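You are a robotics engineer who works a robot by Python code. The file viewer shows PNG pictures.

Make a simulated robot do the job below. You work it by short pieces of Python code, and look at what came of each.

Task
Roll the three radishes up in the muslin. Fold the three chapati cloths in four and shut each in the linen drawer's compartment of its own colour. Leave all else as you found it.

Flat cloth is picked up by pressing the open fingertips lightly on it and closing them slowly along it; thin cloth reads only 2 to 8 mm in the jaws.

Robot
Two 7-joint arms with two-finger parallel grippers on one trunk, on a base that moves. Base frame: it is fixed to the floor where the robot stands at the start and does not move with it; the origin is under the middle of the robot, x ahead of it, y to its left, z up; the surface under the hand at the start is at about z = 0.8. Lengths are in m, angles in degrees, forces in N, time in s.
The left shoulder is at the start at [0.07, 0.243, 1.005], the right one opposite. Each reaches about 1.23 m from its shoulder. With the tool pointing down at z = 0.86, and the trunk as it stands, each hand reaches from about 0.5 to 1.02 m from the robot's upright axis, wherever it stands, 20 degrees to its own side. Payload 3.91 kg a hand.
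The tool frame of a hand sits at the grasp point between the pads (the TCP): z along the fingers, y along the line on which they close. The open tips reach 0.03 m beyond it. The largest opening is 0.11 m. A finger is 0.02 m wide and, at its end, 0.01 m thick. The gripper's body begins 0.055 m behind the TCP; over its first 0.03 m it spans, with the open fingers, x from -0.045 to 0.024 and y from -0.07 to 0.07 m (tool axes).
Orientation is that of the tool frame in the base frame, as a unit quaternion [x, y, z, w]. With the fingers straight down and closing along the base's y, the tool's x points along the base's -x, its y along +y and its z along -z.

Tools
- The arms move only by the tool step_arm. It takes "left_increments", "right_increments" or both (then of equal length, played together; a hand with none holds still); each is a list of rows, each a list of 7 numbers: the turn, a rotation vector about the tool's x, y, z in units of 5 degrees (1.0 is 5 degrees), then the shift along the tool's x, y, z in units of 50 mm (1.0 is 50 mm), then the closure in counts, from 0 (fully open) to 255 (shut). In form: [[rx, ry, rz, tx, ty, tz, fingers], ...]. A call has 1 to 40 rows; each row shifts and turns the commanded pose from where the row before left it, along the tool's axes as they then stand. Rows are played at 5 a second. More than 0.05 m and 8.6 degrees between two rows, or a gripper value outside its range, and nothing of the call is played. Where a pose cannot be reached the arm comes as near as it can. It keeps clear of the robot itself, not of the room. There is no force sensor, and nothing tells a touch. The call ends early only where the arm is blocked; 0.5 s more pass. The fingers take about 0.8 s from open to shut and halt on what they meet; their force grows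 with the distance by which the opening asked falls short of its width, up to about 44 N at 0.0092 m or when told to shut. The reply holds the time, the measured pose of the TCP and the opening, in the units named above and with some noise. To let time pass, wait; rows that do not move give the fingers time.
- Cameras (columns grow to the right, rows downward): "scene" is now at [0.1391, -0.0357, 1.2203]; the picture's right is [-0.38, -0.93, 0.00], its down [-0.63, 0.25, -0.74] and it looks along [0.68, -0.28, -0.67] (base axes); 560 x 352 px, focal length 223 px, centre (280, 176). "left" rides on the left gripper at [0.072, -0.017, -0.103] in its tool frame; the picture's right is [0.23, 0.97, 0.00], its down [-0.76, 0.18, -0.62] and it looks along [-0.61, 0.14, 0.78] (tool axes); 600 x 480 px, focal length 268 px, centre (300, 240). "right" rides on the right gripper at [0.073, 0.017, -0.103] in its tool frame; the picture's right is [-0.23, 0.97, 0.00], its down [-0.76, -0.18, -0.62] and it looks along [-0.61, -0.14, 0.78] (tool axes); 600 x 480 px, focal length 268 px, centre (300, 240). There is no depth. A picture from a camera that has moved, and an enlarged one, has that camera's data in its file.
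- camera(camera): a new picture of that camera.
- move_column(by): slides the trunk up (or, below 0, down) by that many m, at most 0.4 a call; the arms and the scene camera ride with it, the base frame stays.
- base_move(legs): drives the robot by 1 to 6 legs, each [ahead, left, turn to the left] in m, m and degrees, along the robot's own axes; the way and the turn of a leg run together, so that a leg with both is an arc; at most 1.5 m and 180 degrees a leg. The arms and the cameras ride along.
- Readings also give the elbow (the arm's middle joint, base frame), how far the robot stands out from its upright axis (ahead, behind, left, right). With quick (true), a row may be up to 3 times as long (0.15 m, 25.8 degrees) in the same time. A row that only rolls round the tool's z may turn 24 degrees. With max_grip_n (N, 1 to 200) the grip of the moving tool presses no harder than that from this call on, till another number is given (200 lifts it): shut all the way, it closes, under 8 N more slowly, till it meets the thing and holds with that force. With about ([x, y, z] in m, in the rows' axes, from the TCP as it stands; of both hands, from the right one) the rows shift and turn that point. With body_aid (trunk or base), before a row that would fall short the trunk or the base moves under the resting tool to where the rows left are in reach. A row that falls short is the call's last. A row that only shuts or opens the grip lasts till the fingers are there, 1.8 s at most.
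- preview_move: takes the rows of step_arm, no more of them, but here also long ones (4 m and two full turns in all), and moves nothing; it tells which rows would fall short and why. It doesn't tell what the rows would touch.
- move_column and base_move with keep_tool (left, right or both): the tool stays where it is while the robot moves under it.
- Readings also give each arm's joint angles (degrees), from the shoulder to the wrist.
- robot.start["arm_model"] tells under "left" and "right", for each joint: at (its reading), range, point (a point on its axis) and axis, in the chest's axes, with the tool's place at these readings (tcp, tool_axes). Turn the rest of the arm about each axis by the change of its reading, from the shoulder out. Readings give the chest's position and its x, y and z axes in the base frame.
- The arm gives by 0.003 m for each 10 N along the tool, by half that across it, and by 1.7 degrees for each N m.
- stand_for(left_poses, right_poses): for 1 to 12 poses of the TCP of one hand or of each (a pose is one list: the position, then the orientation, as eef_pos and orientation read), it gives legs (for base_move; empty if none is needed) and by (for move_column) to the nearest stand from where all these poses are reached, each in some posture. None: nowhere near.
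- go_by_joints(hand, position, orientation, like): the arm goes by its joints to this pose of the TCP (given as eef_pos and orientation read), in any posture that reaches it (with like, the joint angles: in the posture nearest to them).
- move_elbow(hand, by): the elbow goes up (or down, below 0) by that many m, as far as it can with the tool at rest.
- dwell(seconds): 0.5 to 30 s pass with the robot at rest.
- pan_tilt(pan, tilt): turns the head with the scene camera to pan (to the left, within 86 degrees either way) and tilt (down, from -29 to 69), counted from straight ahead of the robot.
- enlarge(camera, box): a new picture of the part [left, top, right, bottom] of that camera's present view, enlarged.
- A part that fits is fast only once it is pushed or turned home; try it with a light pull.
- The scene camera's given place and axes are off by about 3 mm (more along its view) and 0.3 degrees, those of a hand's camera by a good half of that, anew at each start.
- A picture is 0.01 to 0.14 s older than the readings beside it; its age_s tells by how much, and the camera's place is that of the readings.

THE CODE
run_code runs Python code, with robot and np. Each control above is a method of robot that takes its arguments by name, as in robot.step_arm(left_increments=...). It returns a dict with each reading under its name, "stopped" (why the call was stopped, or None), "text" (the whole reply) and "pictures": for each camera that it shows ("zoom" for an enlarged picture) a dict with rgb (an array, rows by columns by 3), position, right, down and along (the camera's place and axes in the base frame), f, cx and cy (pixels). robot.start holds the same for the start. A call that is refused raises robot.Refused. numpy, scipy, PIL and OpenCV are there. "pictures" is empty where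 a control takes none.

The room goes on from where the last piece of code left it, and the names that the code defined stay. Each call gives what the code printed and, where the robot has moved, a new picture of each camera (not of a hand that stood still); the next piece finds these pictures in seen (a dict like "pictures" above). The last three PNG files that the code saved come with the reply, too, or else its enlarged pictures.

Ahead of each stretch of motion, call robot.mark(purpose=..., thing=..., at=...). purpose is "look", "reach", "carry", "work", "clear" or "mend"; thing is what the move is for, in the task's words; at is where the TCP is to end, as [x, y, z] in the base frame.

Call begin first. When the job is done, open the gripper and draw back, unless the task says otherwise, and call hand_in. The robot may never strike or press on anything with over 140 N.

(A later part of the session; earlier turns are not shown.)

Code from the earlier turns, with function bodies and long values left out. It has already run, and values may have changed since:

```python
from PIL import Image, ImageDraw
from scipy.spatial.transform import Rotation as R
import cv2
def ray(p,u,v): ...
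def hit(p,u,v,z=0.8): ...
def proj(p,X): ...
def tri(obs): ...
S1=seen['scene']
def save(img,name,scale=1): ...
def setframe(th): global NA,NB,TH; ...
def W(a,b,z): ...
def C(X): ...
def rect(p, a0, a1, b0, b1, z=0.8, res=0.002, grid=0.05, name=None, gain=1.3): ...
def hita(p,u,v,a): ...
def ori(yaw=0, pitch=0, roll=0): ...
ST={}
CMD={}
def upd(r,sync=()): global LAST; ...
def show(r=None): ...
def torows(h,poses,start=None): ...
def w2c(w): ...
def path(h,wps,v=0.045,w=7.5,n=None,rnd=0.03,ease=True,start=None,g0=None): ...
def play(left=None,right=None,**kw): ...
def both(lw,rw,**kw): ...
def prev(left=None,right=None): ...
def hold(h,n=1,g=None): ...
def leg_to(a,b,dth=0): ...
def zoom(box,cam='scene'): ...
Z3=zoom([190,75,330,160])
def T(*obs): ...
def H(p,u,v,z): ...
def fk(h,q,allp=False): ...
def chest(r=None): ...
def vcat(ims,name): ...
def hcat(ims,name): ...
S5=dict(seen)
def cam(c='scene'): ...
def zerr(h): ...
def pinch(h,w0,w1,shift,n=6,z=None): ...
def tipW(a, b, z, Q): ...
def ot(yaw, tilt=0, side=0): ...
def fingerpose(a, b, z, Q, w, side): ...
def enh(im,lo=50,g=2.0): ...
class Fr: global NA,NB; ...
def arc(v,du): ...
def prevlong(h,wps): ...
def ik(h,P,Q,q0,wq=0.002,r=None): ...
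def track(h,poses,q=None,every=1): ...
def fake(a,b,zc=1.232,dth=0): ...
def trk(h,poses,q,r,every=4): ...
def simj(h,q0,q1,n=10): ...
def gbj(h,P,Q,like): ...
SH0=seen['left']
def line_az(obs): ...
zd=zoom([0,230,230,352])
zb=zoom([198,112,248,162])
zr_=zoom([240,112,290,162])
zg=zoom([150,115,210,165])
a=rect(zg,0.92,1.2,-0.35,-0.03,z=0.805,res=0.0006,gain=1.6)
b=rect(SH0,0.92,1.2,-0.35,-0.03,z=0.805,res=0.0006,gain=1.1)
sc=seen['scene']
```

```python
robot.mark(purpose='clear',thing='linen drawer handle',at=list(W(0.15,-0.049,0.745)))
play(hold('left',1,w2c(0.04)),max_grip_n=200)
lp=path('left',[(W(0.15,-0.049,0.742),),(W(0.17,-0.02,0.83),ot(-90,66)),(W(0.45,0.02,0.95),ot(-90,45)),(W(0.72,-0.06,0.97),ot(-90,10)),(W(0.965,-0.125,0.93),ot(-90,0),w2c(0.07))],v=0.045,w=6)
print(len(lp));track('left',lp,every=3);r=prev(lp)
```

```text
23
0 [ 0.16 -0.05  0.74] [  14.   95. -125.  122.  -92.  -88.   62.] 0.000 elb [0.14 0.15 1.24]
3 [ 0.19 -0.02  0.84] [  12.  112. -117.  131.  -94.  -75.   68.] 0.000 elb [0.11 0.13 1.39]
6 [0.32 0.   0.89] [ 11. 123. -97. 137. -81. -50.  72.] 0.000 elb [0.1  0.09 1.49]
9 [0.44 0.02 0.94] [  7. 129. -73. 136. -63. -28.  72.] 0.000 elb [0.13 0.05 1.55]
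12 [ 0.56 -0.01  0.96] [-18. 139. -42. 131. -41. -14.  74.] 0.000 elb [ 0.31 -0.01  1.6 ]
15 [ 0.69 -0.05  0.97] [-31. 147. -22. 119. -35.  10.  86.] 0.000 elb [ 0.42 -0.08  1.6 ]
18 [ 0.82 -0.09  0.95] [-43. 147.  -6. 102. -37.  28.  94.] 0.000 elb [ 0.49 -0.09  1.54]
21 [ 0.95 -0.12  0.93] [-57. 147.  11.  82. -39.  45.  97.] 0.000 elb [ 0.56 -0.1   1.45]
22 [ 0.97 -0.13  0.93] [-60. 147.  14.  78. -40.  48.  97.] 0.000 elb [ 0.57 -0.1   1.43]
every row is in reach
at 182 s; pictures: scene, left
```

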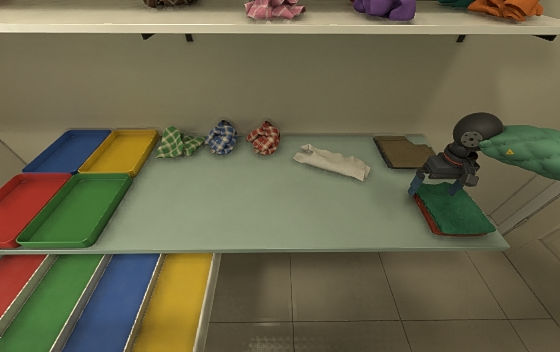

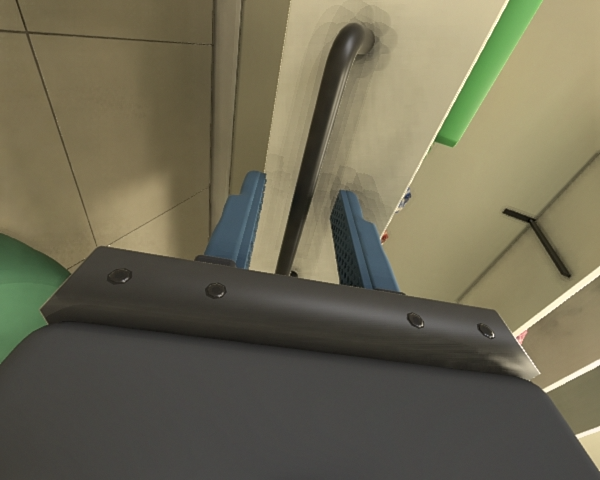

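```python
def hd(Q,d): return R.from_euler('z',np.radians(d))*Q
lp=path('left',[(W(0.155,-0.049,0.742),),(W(0.18,-0.0,0.83),hd(ot(-90,66),8)),(W(0.45,0.06,0.90),hd(ot(-95,50),35)),(W(0.70,-0.02,0.94),hd(ot(-110,22),45)),(W(0.965,-0.125,0.93),ot(-90,0),w2c(0.07))],v=0.045,w=6.5)
print(len(lp));track('left',lp,every=2);r=prev(lp)
```

```text
23
0 [ 0.16 -0.05  0.74] [  15.   95. -125.  122.  -92.  -87.   62.] 0.000 elb [0.14 0.15 1.24]
2 [ 0.17 -0.01  0.81] [  14.  106. -122.  128.  -89.  -83.   67.] 0.000 elb [0.11 0.14 1.34]
4 [0.24 0.01 0.85] [  15.  115. -112.  134.  -77.  -70.   68.] 0.000 elb [0.1  0.12 1.41]
6 [0.33 0.03 0.87] [ 17. 119. -99. 138. -56. -58.  62.] 0.000 elb [0.09 0.11 1.45]
8 [0.41 0.05 0.89] [ 14. 119. -82. 138. -29. -51.  51.] 0.000 elb [0.11 0.1  1.46]
10 [0.49 0.05 0.91] [  6. 119. -61. 136.  -1. -46.  37.] 0.000 elb [0.16 0.1  1.47]
12 [0.58 0.02 0.92] [-11. 122. -37. 131.  25. -40.  23.] 0.000 elb [0.24 0.08 1.49]
14 [ 0.66 -0.01  0.93] [-29. 136. -21. 124.  50. -28.  16.] 0.000 elb [0.37 0.   1.55]
16 [ 0.74 -0.04  0.94] [-38. 145. -13. 114.  88. -20. -17.] 0.001 elb [ 0.45 -0.07  1.56]
18 [ 0.82 -0.07  0.94] [-44. 137.   3. 103. 107. -34. -45.] 0.000 elb [ 0.47 -0.02  1.49]
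20 [ 0.91 -0.1   0.93] [-55. 137.  17.  90. 120. -45. -64.] 0.000 elb [ 0.51 -0.03  1.44]
22 [ 0.97 -0.13  0.93] [-63. 140.  25.  78. 127. -54. -76.] 0.000 elb [ 0.55 -0.05  1.4 ]
every row is in reach
at 182 s; pictures: scene
```

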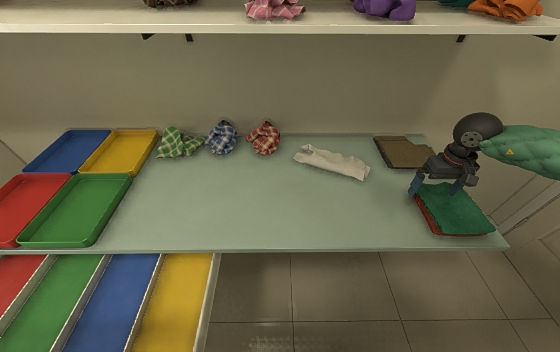

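```python
robot.mark(purpose='reach',thing='green chapati cloth',at=list(W(0.965,-0.125,0.93)))
play(lp[:15]);show()
q=LAST['left_joint angles']
if C(LAST['left_elbow'])[2]<1.40 and q[5]<-20:
    play(lp[15:]);show()
```

```text
left abz [ 0.6599 -0.0064  0.934 ] err [0.0012 0.0004 0.0006] 0.2deg w 0.0397 q [-12.5, 113.9, -20.1, 124.2, 57.1, -47.3, -8.3] elb [0.2446 0.1073 1.4271]
right abz [ 0.6588 -1.0877  0.9631] err [-0.0012  0.0023  0.0031] 0.2deg w 0.1099 q [65.5, 81.7, -73.4, 126.2, -97.6, 85.4, -135.9] elb [ 0.2681 -1.4102  1.1978]
t 186.0 stopped None base [-0.0807, -0.6379, -15.6] trunk [-0.678, 0.262]
at 186 s; pictures: scene, left
```

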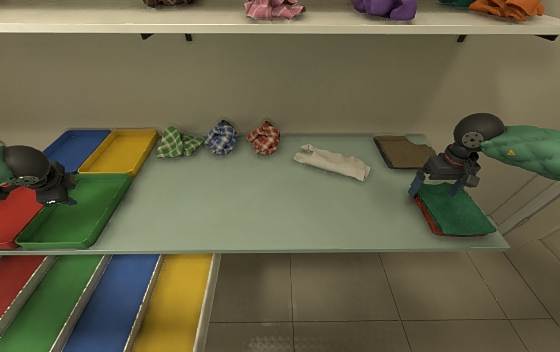

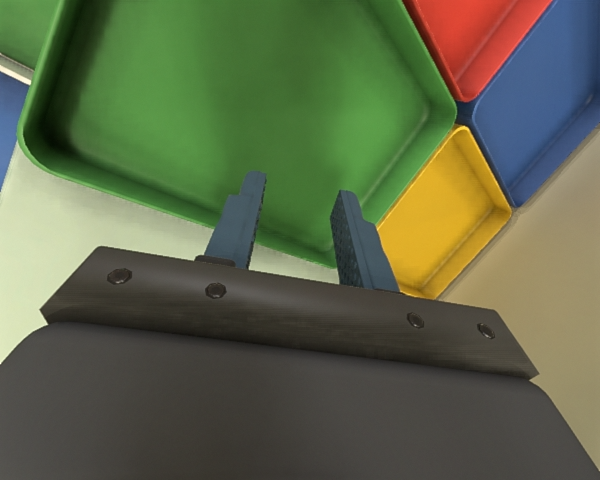

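```python
Pp,Qp=W(0.76,-0.10,0.97),ot(-90)
qt,e,el=ik('left',Pp,Qp,[72,75,-82,110,78,-85,-50]);print(qt.round(0),e,el)
simj('left',LAST['left_joint angles'],qt,5)
r=gbj('left',Pp,Qp,qt);show()
if C(LAST['left_elbow'])[2]<1.3:
    lp=path('left',[(W(0.965,-0.125,0.93),ot(-90,0),w2c(0.07))]);play(lp);show()
```

```text
[ 74.  77. -80. 109.  85. -86. -58.] 5.171774419111813e-05 [0.3167 0.1301 1.195 ]
0.0 tip [0.67 0.01 0.91] wrist [ 0.59 -0.06  1.11] elb [0.24 0.11 1.43]
0.2 tip [0.65 0.05 0.91] wrist [ 0.59 -0.02  1.11] elb [0.18 0.14 1.37]
0.4 tip [0.65 0.05 0.89] wrist [ 0.6 -0.   1.1] elb [0.17 0.15 1.3 ]
0.6 tip [0.67 0.01 0.88] wrist [ 0.64 -0.01  1.1 ] elb [0.19 0.15 1.23]
0.8 tip [ 0.71 -0.04  0.9 ] wrist [ 0.7  -0.05  1.12] elb [0.24 0.15 1.2 ]
1.0 tip [ 0.76 -0.1   0.94] wrist [ 0.76 -0.1   1.16] elb [0.32 0.13 1.2 ]
left abz [ 0.7595 -0.0988  0.9709] err [-0.0005  0.0012  0.0009] 0.3deg w 0.0397 q [70.5, 78.1, -75.4, 109.7, 84.5, -86.7, -58.4] elb [0.3062 0.1311 1.1964]
right abz [ 0.6588 -1.0878  0.963 ] err [-0.0012  0.0022  0.003 ] 0.2deg w 0.1099 q [66.1, 81.8, -73.9, 126.3, -97.5, 85.3, -135.9] elb [ 0.2681 -1.4102  1.1978]
t 192.0 stopped None base [-0.0807, -0.6379, -15.6] trunk [-0.678, 0.262]
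left abz [ 0.9646 -0.1256  0.9299] err [-0.0004 -0.0006 -0.0001] 0.3deg w 0.0698 q [74.2, 56.7, -77.4, 80.7, 81.2, -87.5, -66.4] elb [0.4821 0.0374 1.1523]
right abz [ 0.6587 -1.089   0.9613] err [-0.0013  0.001   0.0013] 0.2deg w 0.1099 q [66.1, 82.0, -73.8, 126.6, -97.5, 85.4, -135.8] elb [ 0.2641 -1.407   1.1934]
t 194.2 stopped None base [-0.0807, -0.6379, -15.6] trunk [-0.678, 0.262]
at 194 s; pictures: scene, left
```

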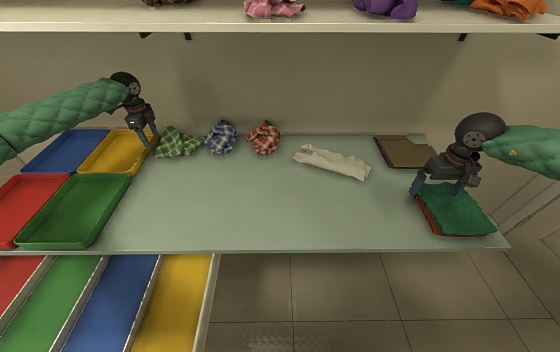

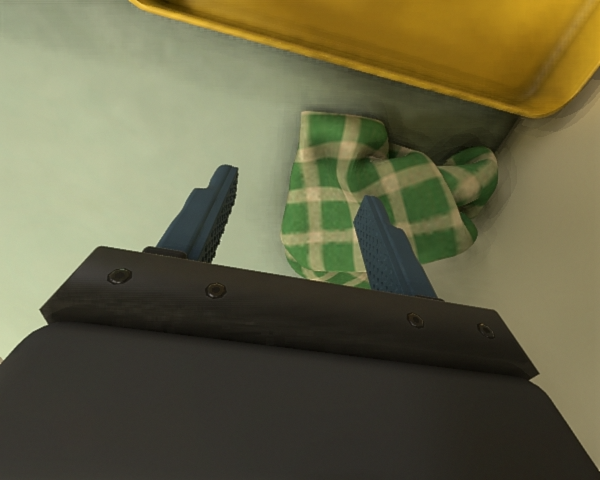

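```python
G0=dict(seen)
zg=zoom([150,115,210,165]);zl=zoom([270,90,510,290],'left')
hcat([enh(zg['rgb'],10,1.8),enh(zl['rgb'],10,1.3)],'a.png')
T((G0['left'],301.5,111.5),(zg,110,303))
T((G0['left'],301.5,111.5),(SH0,467,208))
T((G0['left'],386,124),(zg,118,232))
```

```text
[ 0.9638 -0.1026  0.8153] [array([2.7, 5.3]), array([-6.3,  4. ])]
[ 0.9612 -0.1056  0.799 ] [array([-1.6,  3.3]), array([ 0.9, -1.3])]
[ 1.0238 -0.0917  0.8253] [array([0.4, 0.8]), array([-0.8,  0.6])]
at 194 s; pictures: a.png
```

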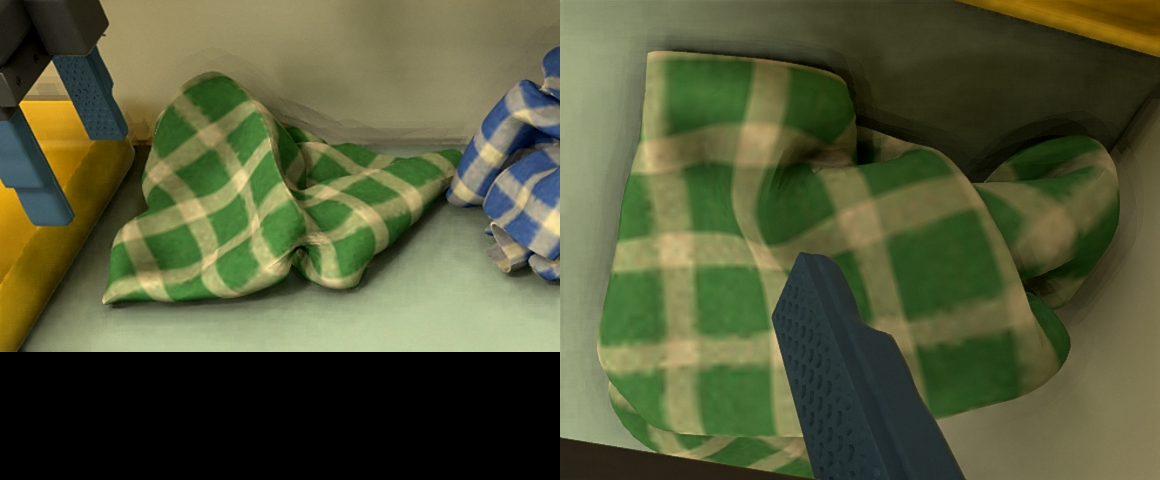

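```python
robot.mark(purpose='reach',thing='green chapati cloth',at=list(W(0.982,-0.118,0.833)))
play(path('left',[(W(0.980,-0.117,0.88),None,w2c(0.06)),(W(0.980,-0.117,0.8325),)],v=0.025));
play(pinch('left',0.06,0.0,-NA*0.008,n=6)+hold('left',0));show()
robot.mark(purpose='carry',thing='green chapati cloth',at=list(W(0.68,-0.45,1.30)))
lp=path('left',[(W(0.95,-0.15,0.90),),(W(0.78,-0.30,0.98),ot(-90,0,-5))],v=0.04)
play(lp);show()
z=zoom([100,100,300,230]);save(enh(z['rgb'],10,1.6),'a.png',1.5)
```

```text
left abz [ 0.9709 -0.117   0.8327] err [-0.0011 -0.      0.0002] 0.4deg w 0.0029 q [68.8, 54.2, -78.7, 75.2, 79.5, -80.8, -69.1] elb [0.4934 0.0249 1.1153]
right abz [ 0.6582 -1.0885  0.9624] err [-0.0018  0.0015  0.0024] 0.2deg w 0.1099 q [66.1, 82.0, -73.9, 126.6, -97.5, 85.3, -135.8] elb [ 0.2637 -1.4079  1.1982]
t 197.4 stopped None base [-0.0807, -0.6379, -15.6] trunk [-0.678, 0.262]
left abz [ 0.7834 -0.3022  0.979 ] err [ 0.0034 -0.0022 -0.001 ] 0.5deg w 0.0029 q [72.2, 63.7, -75.1, 115.0, 85.2, -88.4, -39.3] elb [0.4269 0.076  1.1592]
right abz [ 0.6585 -1.0888  0.9622] err [-0.0015  0.0012  0.0022] 0.3deg w 0.1099 q [66.1, 81.9, -73.9, 126.4, -97.5, 85.3, -135.9] elb [ 0.2661 -1.4083  1.1992]
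t 199.7 stopped None base [-0.0807, -0.6379, -15.6] trunk [-0.678, 0.262]
at 200 s; pictures: scene, left, a.png
```

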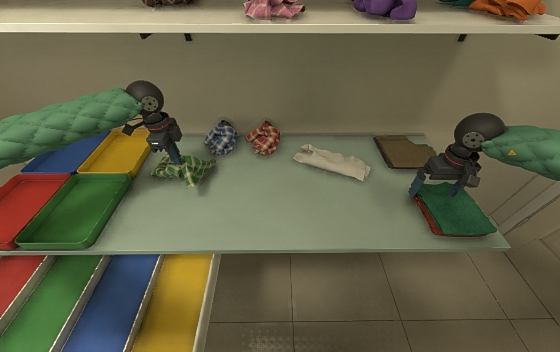

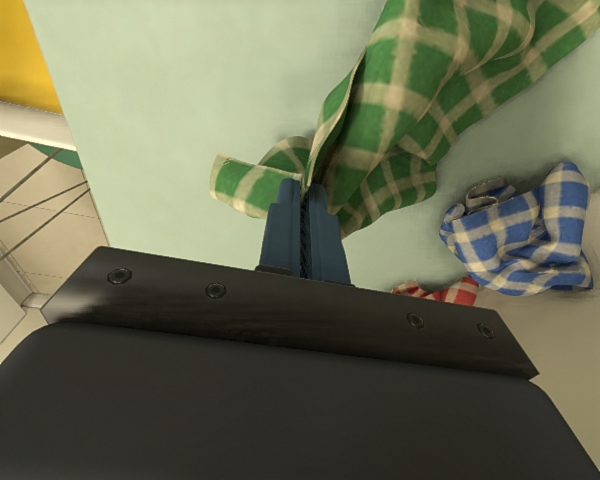

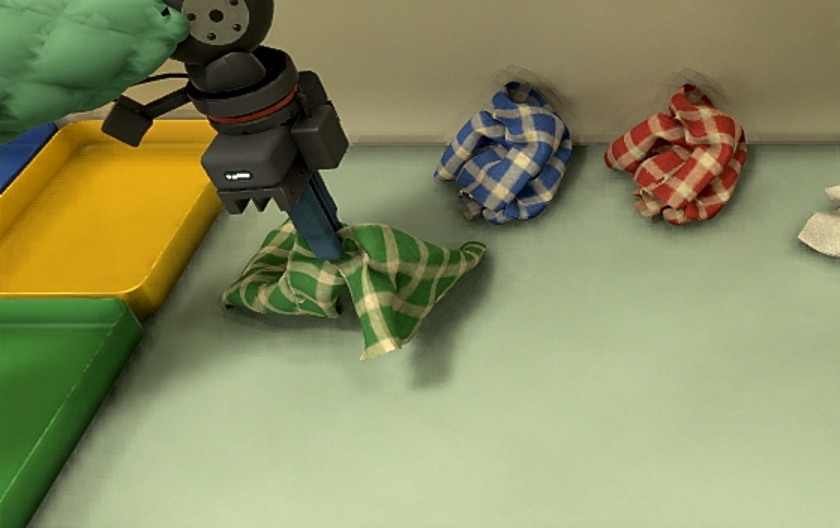

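```python
lp,rp=both([(W(0.70,-0.42,1.12),ot(-90,0,-25)),(W(0.68,-0.50,1.32),ot(-90,0,-55))],[(W(0.68,-0.95,0.98),ot(-45,0,25)),(W(0.68,-0.76,1.0),ot(-90,0,68),w2c(0.07))],v=0.04,w=7)
track('left',lp,every=4);track('right',rp,every=4);r=prev(lp,rp)
if 'every' in r['text']:
    play(lp,rp);show()
    z=zoom([110,20,330,200]);save(enh(z['rgb'],10,1.6),'a.png',2)
```

```text
0 [ 0.77 -0.31  0.99] [ 72.  63. -75. 115.  87. -88. -39.] 0.000 elb [0.43 0.08 1.16]
4 [ 0.74 -0.37  1.06] [ 74.  63. -70. 121.  96. -85. -33.] 0.000 elb [0.43 0.08 1.17]
8 [ 0.7  -0.42  1.13] [ 76.  62. -65. 125. 104. -80. -27.] 0.000 elb [0.44 0.07 1.18]
12 [ 0.69 -0.46  1.22] [ 78.  61. -59. 125. 114. -74. -25.] 0.000 elb [0.45 0.07 1.19]
16 [ 0.68 -0.5   1.31] [ 79.  58. -53. 124. 122. -66. -22.] 0.000 elb [0.47 0.05 1.2 ]
17 [ 0.68 -0.5   1.32] [ 80.  58. -53. 124. 122. -65. -22.] 0.000 elb [0.48 0.05 1.2 ]
0 [ 0.66 -1.08  0.96] [  66.   80.  -74.  124.  -96.   85. -133.] 0.000 elb [ 0.28 -1.4   1.19]
4 [ 0.67 -1.01  0.97] [  65.   76.  -72.  124.  -86.   79. -108.] 0.000 elb [ 0.31 -1.39  1.18]
8 [ 0.68 -0.93  0.98] [ 64.  73. -71. 124. -79.  68. -86.] 0.000 elb [ 0.34 -1.38  1.16]
12 [ 0.68 -0.85  0.99] [ 60.  69. -70. 124. -66.  57. -72.] 0.000 elb [ 0.36 -1.37  1.13]
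16 [ 0.68 -0.77  1.  ] [ 55.  64. -69. 125. -57.  40. -60.] 0.000 elb [ 0.39 -1.35  1.09]
17 [ 0.68 -0.76  1.  ] [ 55.  63. -69. 125. -56.  37. -59.] 0.000 elb [ 0.39 -1.34  1.09]
every row is in reach
left abz [ 0.68   -0.4999  1.3191] err [-0.      0.0001 -0.0009] 0.3deg w 0.0029 q [79.7, 58.5, -52.0, 125.1, 122.7, -65.0, -21.5] elb [0.4697 0.0533 1.202 ]
right abz [ 0.6794 -0.758   0.9987] err [-0.0006  0.002  -0.0013] 0.4deg w 0.07 q [55.0, 63.9, -69.4, 126.6, -57.2, 36.1, -57.7] elb [ 0.3896 -1.3465  1.09  ]
t 205.2 stopped None base [-0.0807, -0.6379, -15.6] trunk [-0.678, 0.262]
at 205 s; pictures: scene, right, left, a.png
```

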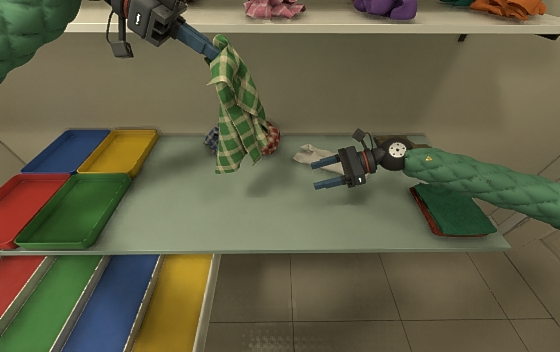

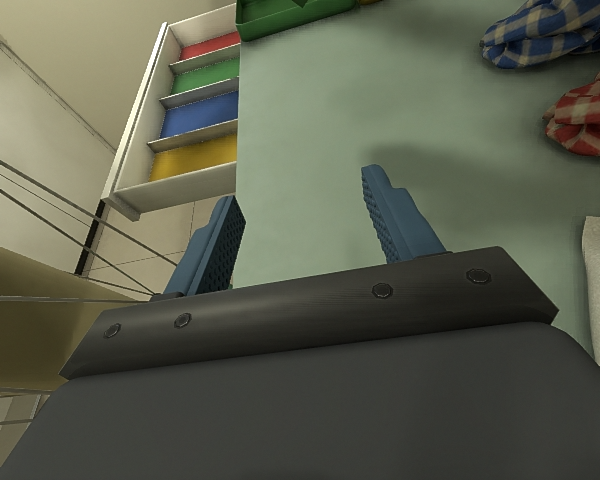

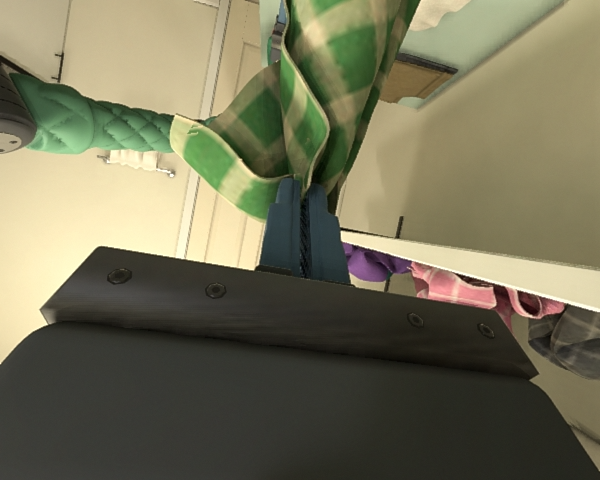

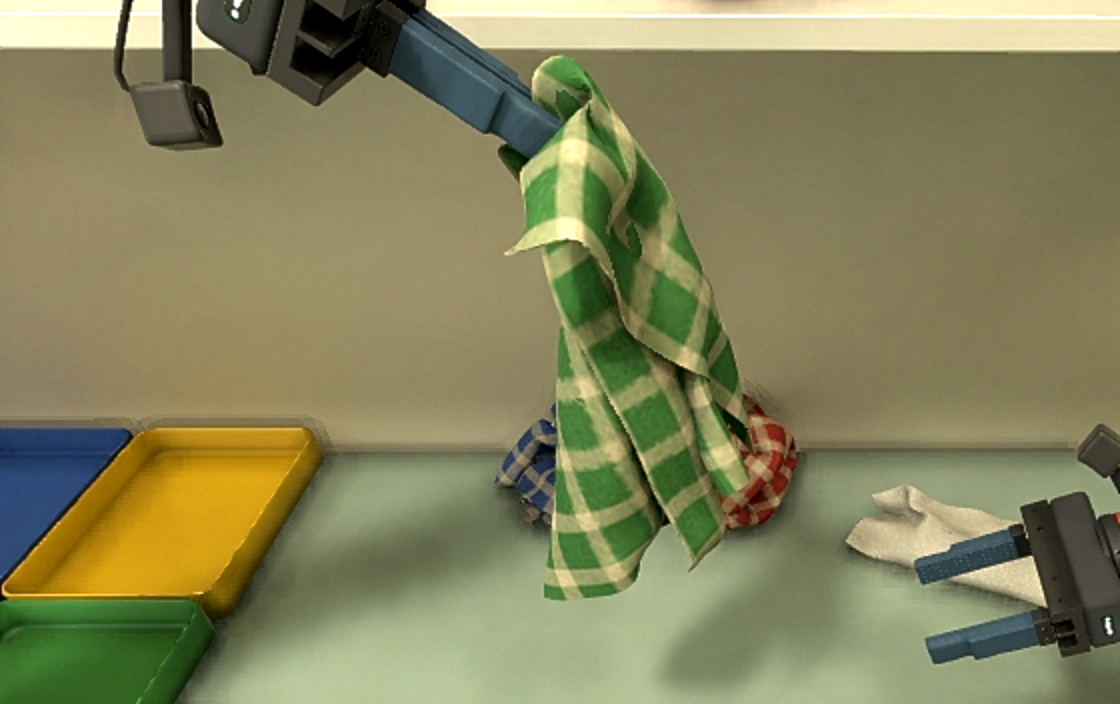

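```python
G1=dict(seen)
for uv in [(545,598),(690,570),(505,253),(740,490)]:
    print(uv,[hita(z,uv[0]/2,uv[1]/2,a).round(3) for a in (0.63,0.68,0.73)])
z1=zoom([190,30,290,110]);z2=zoom([190,100,290,180])
vcat([enh(z1['rgb'],10,1.6),enh(z2['rgb'],10,1.6)],'a.png')
save(zoom([220,0,380,100],'right')['rgb'],'b.png')
```

```text
(545, 598) [array([ 0.63 , -0.479,  1.058]), array([ 0.68 , -0.459,  1.009]), array([ 0.73 , -0.439,  0.959])]
(690, 570) [array([ 0.63 , -0.572,  1.081]), array([ 0.68 , -0.564,  1.035]), array([ 0.73 , -0.557,  0.989])]
(505, 253) [array([ 0.63 , -0.505,  1.277]), array([ 0.68 , -0.489,  1.256]), array([ 0.73 , -0.472,  1.234])]
(740, 490) [array([ 0.63 , -0.606,  1.143]), array([ 0.68 , -0.602,  1.104]), array([ 0.73 , -0.598,  1.066])]
at 206 s; pictures: a.png, b.png
```

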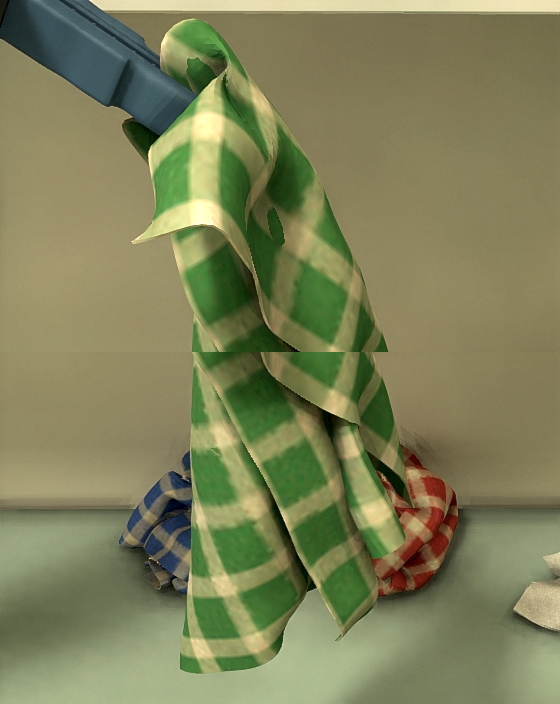

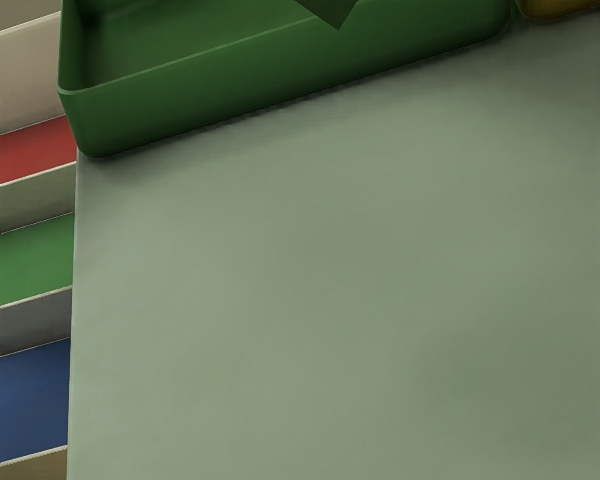

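```python
zr_=zoom([220,0,380,100],'right')
T((zr_,341,31),(z,545/2,598/2));T((zr_,341,31),(z,690/2,570/2))
robot.mark(purpose='reach',thing='green chapati cloth corner',at=list(W(0.68,-0.70,1.06)))
rp=path('right',[(W(0.68,-0.71,1.06),ot(-90,0,88),w2c(0.06))],v=0.03,w=6)
track('right',rp,every=2);r=prev(right=rp);play(right=rp);show()
z=zoom([190,80,330,190]);zr_=zoom([130,0,470,220],'right')
hcat([enh(z['rgb'],10,1.6),enh(zr_['rgb'],10,1.6)],'a.png')
```

```text
[ 0.7154 -0.4449  0.969 ] [array([  5.5, -13.9]), array([0.6, 2.2])]
[ 0.7082 -0.5601  1.0085] [array([ 1.3, -3. ]), array([0.1, 0.4])]
0 [ 0.68 -0.75  1.01] [ 53.  63. -67. 125. -53.  36. -62.] 0.000 elb [ 0.39 -1.34  1.08]
2 [ 0.68 -0.73  1.04] [ 48.  60. -61. 125. -44.  33. -68.] 0.000 elb [ 0.39 -1.33  1.05]
4 [ 0.68 -0.71  1.06] [ 44.  57. -56. 125. -39.  32. -73.] 0.000 elb [ 0.4  -1.31  1.02]
every row is in reach
left abz [ 0.6799 -0.4996  1.3191] err [-0.0001  0.0004 -0.0009] 0.3deg w 0.0029 q [79.7, 58.5, -52.0, 125.2, 122.7, -65.0, -21.5] elb [0.4697 0.0533 1.202 ]
right abz [ 0.6793 -0.7098  1.0599] err [-0.0007  0.0002 -0.0001] 0.2deg w 0.0599 q [44.2, 57.2, -56.7, 126.8, -40.2, 30.7, -71.5] elb [ 0.3957 -1.3169  1.0189]
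t 207.7 stopped None base [-0.0807, -0.6379, -15.6] trunk [-0.678, 0.262]
at 208 s; pictures: scene, right, a.png
```

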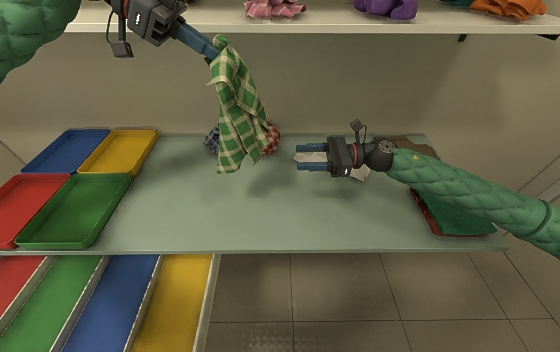

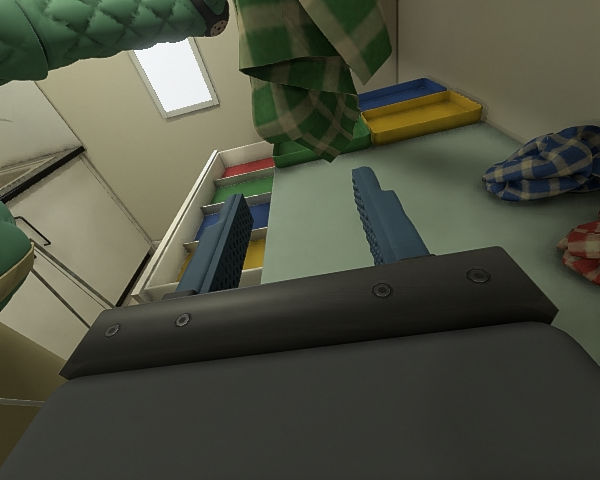

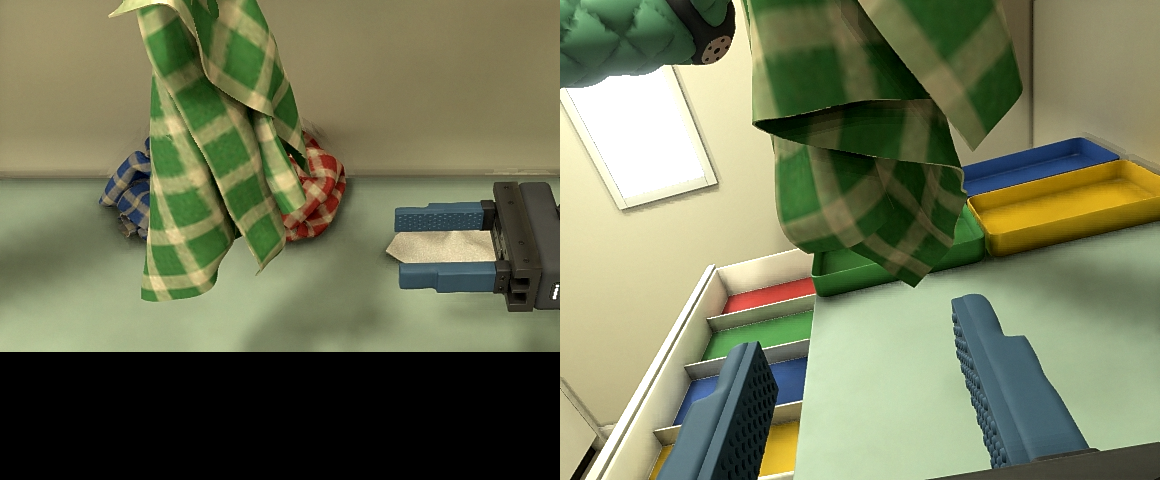

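```python
G2=dict(seen)
print('low');T((zr_,915-560,287),(z,258,274));T((zr_,915-560,287),(z,142,299));T((G2['right'],331,162),(G1['right'],311,8))
print('back');T((zr_,972-560,150),(z,307,165));
def epi(p1,uv,p2,ds=np.linspace(0.08,0.5,15)):
    o,d=ray(p1,*uv);return [(o+d*t) for t in ds]
im=Image.fromarray(enh(z['rgb'],10,1.6)).resize((1120,704));d=ImageDraw.Draw(im)
for uv,c in [((915-560,287),'red'),((972-560,150),'blue'),((752-560,122),'white'),((962-560,166),'magenta'),((930-560,100),'yellow')]:
    pts=proj(z,np.array(epi(zr_,uv,z)))*2;d.line([tuple(p) for p in pts],fill=c)
im.save('a.png')
```

```text
low
[ 0.7003 -0.5607  1.0172] [array([-0.2,  0.3]), array([-0.1, -0.2])]
[ 0.707  -0.4503  0.971 ] [array([ 3.6, -7.8]), array([2.6, 6.6])]
[ 0.7067 -0.4906  0.984 ] [array([3.7, 0.1]), array([-4.6,  0. ])]
back
[ 0.734  -0.6068  1.0967] [array([ 11.9, -27.1]), array([ 1.2, 11.3])]
at 208 s; pictures: a.png
```

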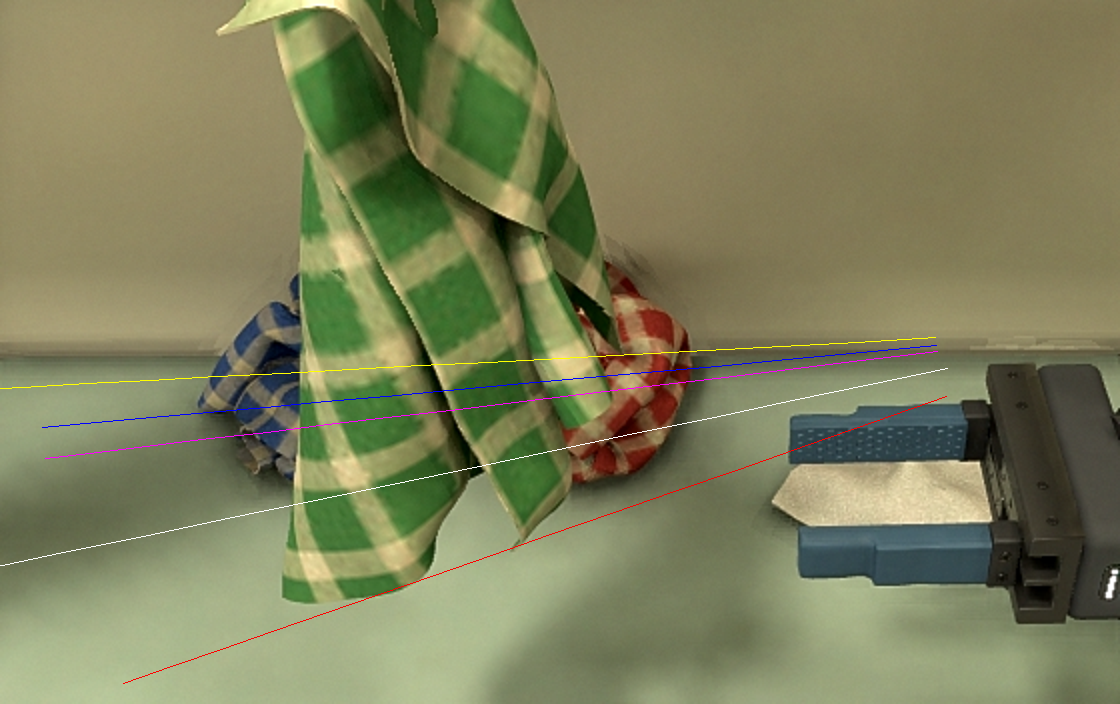

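```python
def drawepi(p1,uvs,p2,name,ds=np.linspace(0.3,0.8,30),sc=2,lo=10,g=1.6):
    im=Image.fromarray(enh(p2['rgb'],lo,g));im=im.resize((im.width*sc,im.height*sc),Image.BICUBIC);d=ImageDraw.Draw(im)
    for uv,c in zip(uvs,['red','blue','white','magenta','yellow','cyan']):
        pts=proj(p2,np.array(epi(p1,uv,p2,ds)))*sc;d.line([tuple(p) for p in pts],fill=c)
    im.save(name)
zr2=zoom([210,0,430,176],'right')
drawepi(z,[(258,274),(142,299),(305,203),(310,170),(272,116)],zr2,'a.png',ds=np.linspace(0.45,0.75,30),g=2.2)
```

```text
at 208 s; pictures: a.png
```

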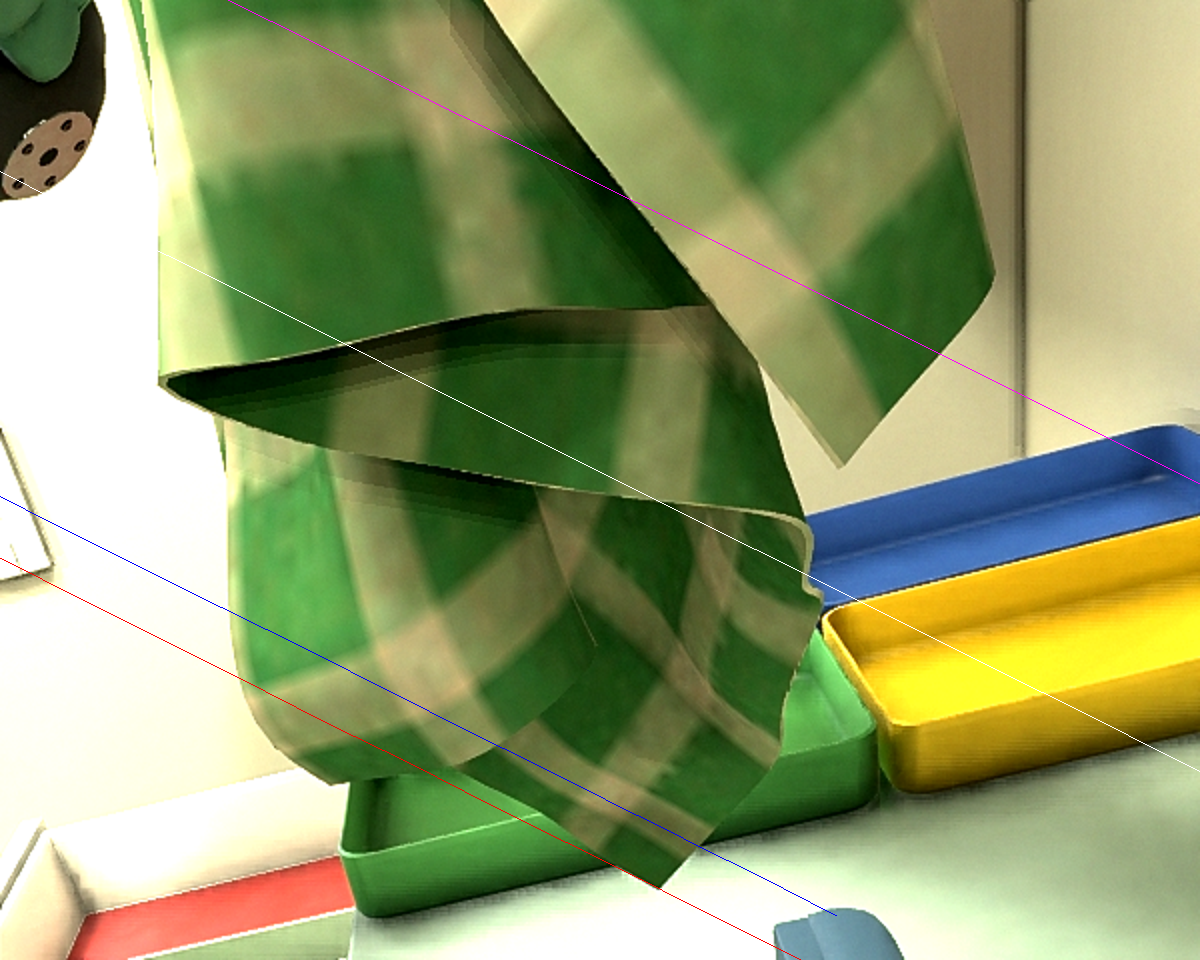

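```python
X=T((zr2,845/2,465/2),(z,619/2,367/2))
C4=W(*X)
Q=hd(ot(-90,0,88),38)
zt=Q.apply([0,0,1])
tgt=C4+np.array([0,0,0.014])
rp=path('right',[(tgt-zt*0.085,Q,w2c(0.06))],v=0.025,w=6)
track('right',rp,every=3);r=prev(right=rp);play(right=rp);show()
z=zoom([210,90,350,190]);zr3=zoom([150,0,450,240],'right')
hcat([enh(z['rgb'],10,1.6),enh(zr3['rgb'],10,1.8)],'a.png')
```

```text
[ 0.7306 -0.6079  1.09  ] [array([ 3.1, -6.6]), array([0.2, 1.8])]
0 [ 0.69 -0.71  1.06] [ 45.  55. -56. 123. -38.  36. -73.] 0.000 elb [ 0.41 -1.3   1.01]
3 [ 0.73 -0.69  1.08] [ 51.  47. -56. 111. -33.  57. -75.] 0.000 elb [ 0.48 -1.25  1.  ]
6 [ 0.78 -0.68  1.1 ] [ 57.  38. -58.  98. -29.  76. -76.] 0.000 elb [ 0.55 -1.18  1.01]
7 [ 0.78 -0.67  1.11] [ 58.  37. -58.  96. -29.  79. -76.] 0.000 elb [ 0.56 -1.17  1.02]
every row is in reach
left abz [ 0.6811 -0.4982  1.3189] err [ 0.0011  0.0018 -0.0011] 0.3deg w 0.0029 q [79.8, 58.6, -51.9, 125.4, 122.7, -65.0, -21.2] elb [0.4697 0.0533 1.202 ]
right abz [ 0.7799 -0.6752  1.1086] err [-0.003  -0.0004  0.0016] 0.3deg w 0.0599 q [58.6, 37.7, -58.1, 98.8, -28.7, 77.7, -75.9] elb [ 0.5512 -1.1858  1.018 ]
t 209.8 stopped None base [-0.0807, -0.6379, -15.6] trunk [-0.678, 0.262]
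at 210 s; pictures: scene, right, a.png
```

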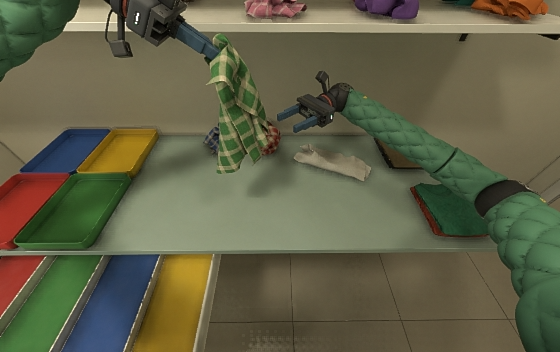

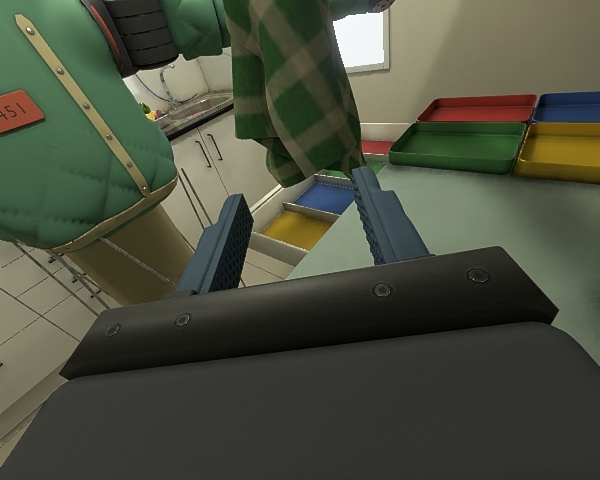

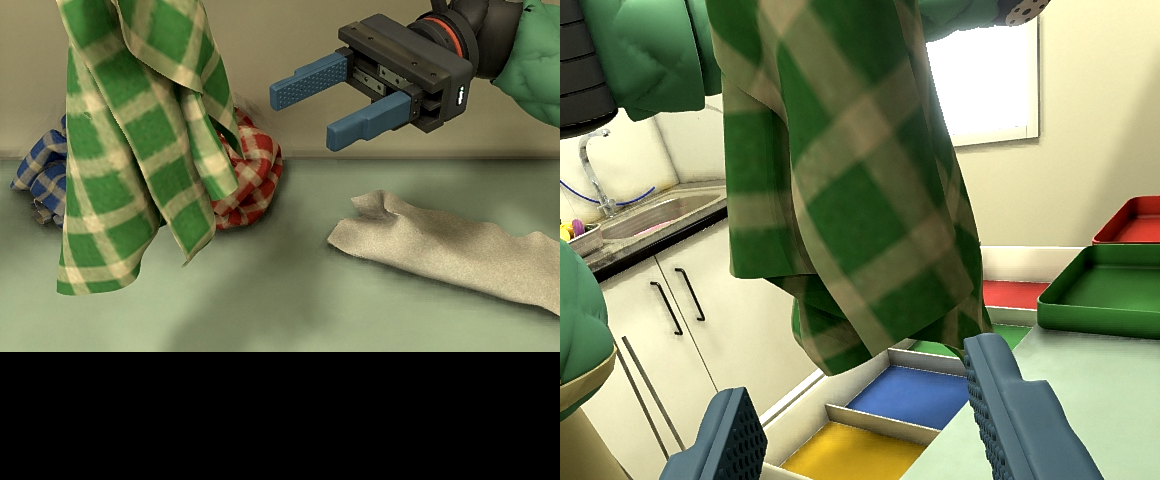

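```python
c4=T((zr2,845/2,465/2),(zr3,884-560,350))
f4=T((zr2,995/2,280/2),(zr3,975-560,286))
e4=T((zr2,745/2,255/2),(zr3,852-560,285))
tb=T((zr2,165/2,380/2),(zr3,733-560,276))
n=np.cross(f4-c4,e4-c4);print(n/np.linalg.norm(n))
```

```text
[ 0.7307 -0.602   1.0877] [array([-0.7, -1.2]), array([0.3, 0.8])]
[ 0.7562 -0.5738  1.1001] [array([-3.2, -7.6]), array([1.5, 5.4])]
[ 0.721  -0.6007  1.1122] [array([-0.9, -2. ]), array([0.5, 1.2])]
[ 0.6505 -0.5994  1.1139] [array([4.5, 6.9]), array([-2.1, -3.7])]
[ 0.6428 -0.7088  0.2907]
at 210 s; pictures: none, as the robot has not moved
```

```python
C4=W(*c4)
Q=hd(ot(-90,0,74),-27);zt=Q.apply([0,0,1])
g=C4+np.array([0,0,0.016])+W(0.002,0.004,0)   # point to be held
rp=path('right',[(g-zt*0.07+W(0.01,-0.02,0),hd(ot(-90,0,76),-10),w2c(0.05)),(g-zt*0.055,Q,w2c(0.044)),(g-zt*0.012,Q)],v=0.025,w=6.5,rnd=0.01)
track('right',rp,every=2);r=prev(right=rp)
if 'every' in r['text']:
    play(right=rp);show()
    z=zoom([210,90,350,190]);zr4=zoom([150,60,450,300],'right')
    hcat([enh(z['rgb'],10,1.6),enh(zr4['rgb'],10,1.8)],'a.png')
```

```text
0 [ 0.78 -0.68  1.11] [ 58.  39. -58.  99. -30.  75. -75.] 0.000 elb [ 0.55 -1.19  1.02]
2 [ 0.76 -0.68  1.11] [ 57.  44. -59. 108. -35.  60. -70.] 0.000 elb [ 0.52 -1.23  1.03]
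4 [ 0.74 -0.68  1.12] [ 59.  50. -61. 116. -42.  45. -62.] 0.000 elb [ 0.49 -1.27  1.06]
6 [ 0.72 -0.68  1.12] [ 64.  55. -68. 124. -55.  29. -47.] 0.000 elb [ 0.47 -1.3   1.1 ]
8 [ 0.71 -0.67  1.12] [ 69.  56. -75. 131. -94.  20.  -6.] 0.001 elb [ 0.47 -1.31  1.13]
10 [ 0.71 -0.64  1.12] [  57.   50.  -62.  134. -129.   34.   25.] 0.000 elb [ 0.49 -1.27  1.05]
12 [ 0.73 -0.61  1.11] [  57.   45.  -63.  131. -131.   35.   26.] 0.000 elb [ 0.51 -1.24  1.03]
every row is in reach
left abz [ 0.6813 -0.4981  1.3189] err [ 0.0013  0.0019 -0.0011] 0.3deg w 0.0029 q [79.7, 58.6, -52.0, 125.3, 122.6, -65.0, -21.4] elb [0.4697 0.0533 1.202 ]
right abz [ 0.7263 -0.6087  1.1085] err [-0.0011 -0.0004  0.0015] 0.2deg w 0.044 q [65.4, 47.4, -71.7, 132.6, -137.3, 32.2, 35.2] elb [ 0.5197 -1.2496  1.08  ]
t 214.2 stopped None base [-0.0807, -0.6379, -15.6] trunk [-0.678, 0.262]
at 214 s; pictures: scene, right, a.png
```

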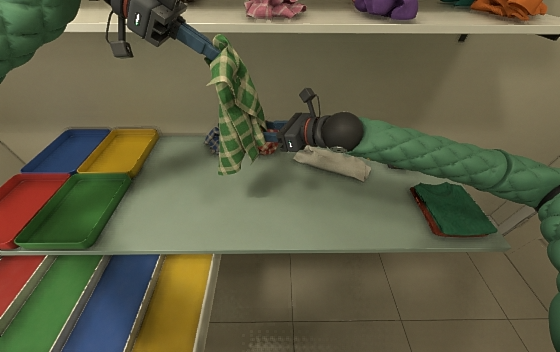

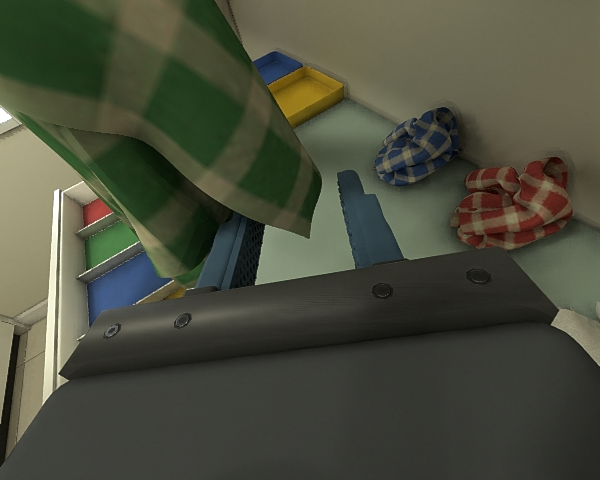

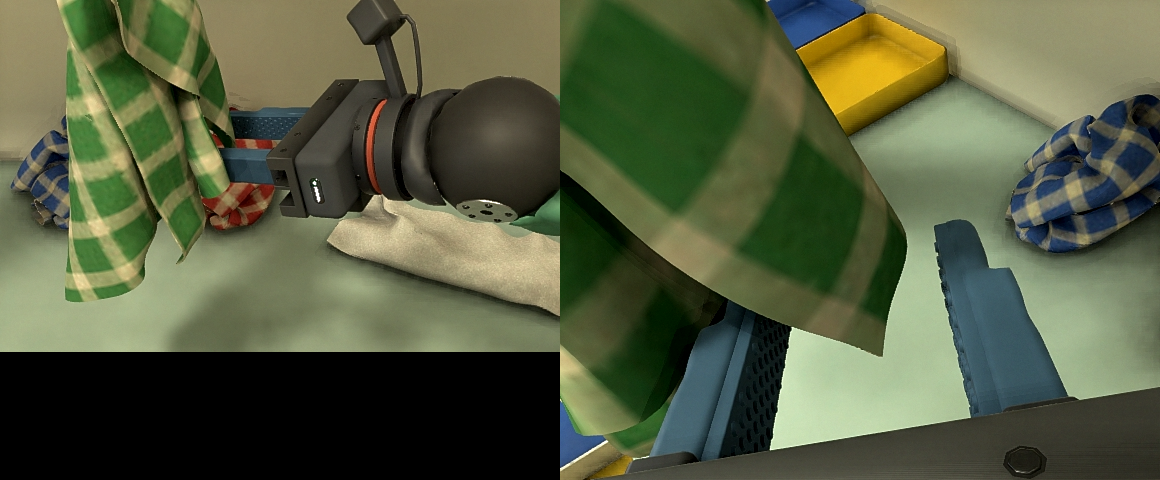

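```python
robot.mark(purpose='work',thing='green chapati cloth',at=list(W(0.70,-0.64,1.19)))
play(right=hold('right',1,255),max_grip_n=200);print(LAST['right_grip_width'])
Ql=ot(-90,0,-55);Qr=ot(-90,0,60)
lp,rp=both([tipW(0.70,-0.385,1.18,Ql)],[tipW(0.70,-0.615,1.18,Qr)],v=0.025,w=5)
r=prev(lp,rp);play(lp,rp);show()
z=zoom([110,60,310,220]);save(enh(z['rgb'],10,1.6),'a.png',2)
```

```text
0.0017
every row is in reach
left abz [ 0.7006 -0.361   1.1965] err [ 0.0006 -0.0006 -0.0007] 0.1deg w 0.0029 q [64.5, 74.0, -51.1, 122.9, 129.5, -65.0, -46.5] elb [0.3346 0.1182 1.1736]
right abz [ 0.698 -0.641  1.196] err [-0.002 -0.     0.001] 0.3deg w 0.0017 q [88.8, 51.2, -80.4, 126.8, -66.5, 39.7, -22.4] elb [ 0.5274 -1.2755  1.2325]
t 218.2 stopped None base [-0.0807, -0.6379, -15.6] trunk [-0.678, 0.262]
at 218 s; pictures: scene, right, left, a.png
```

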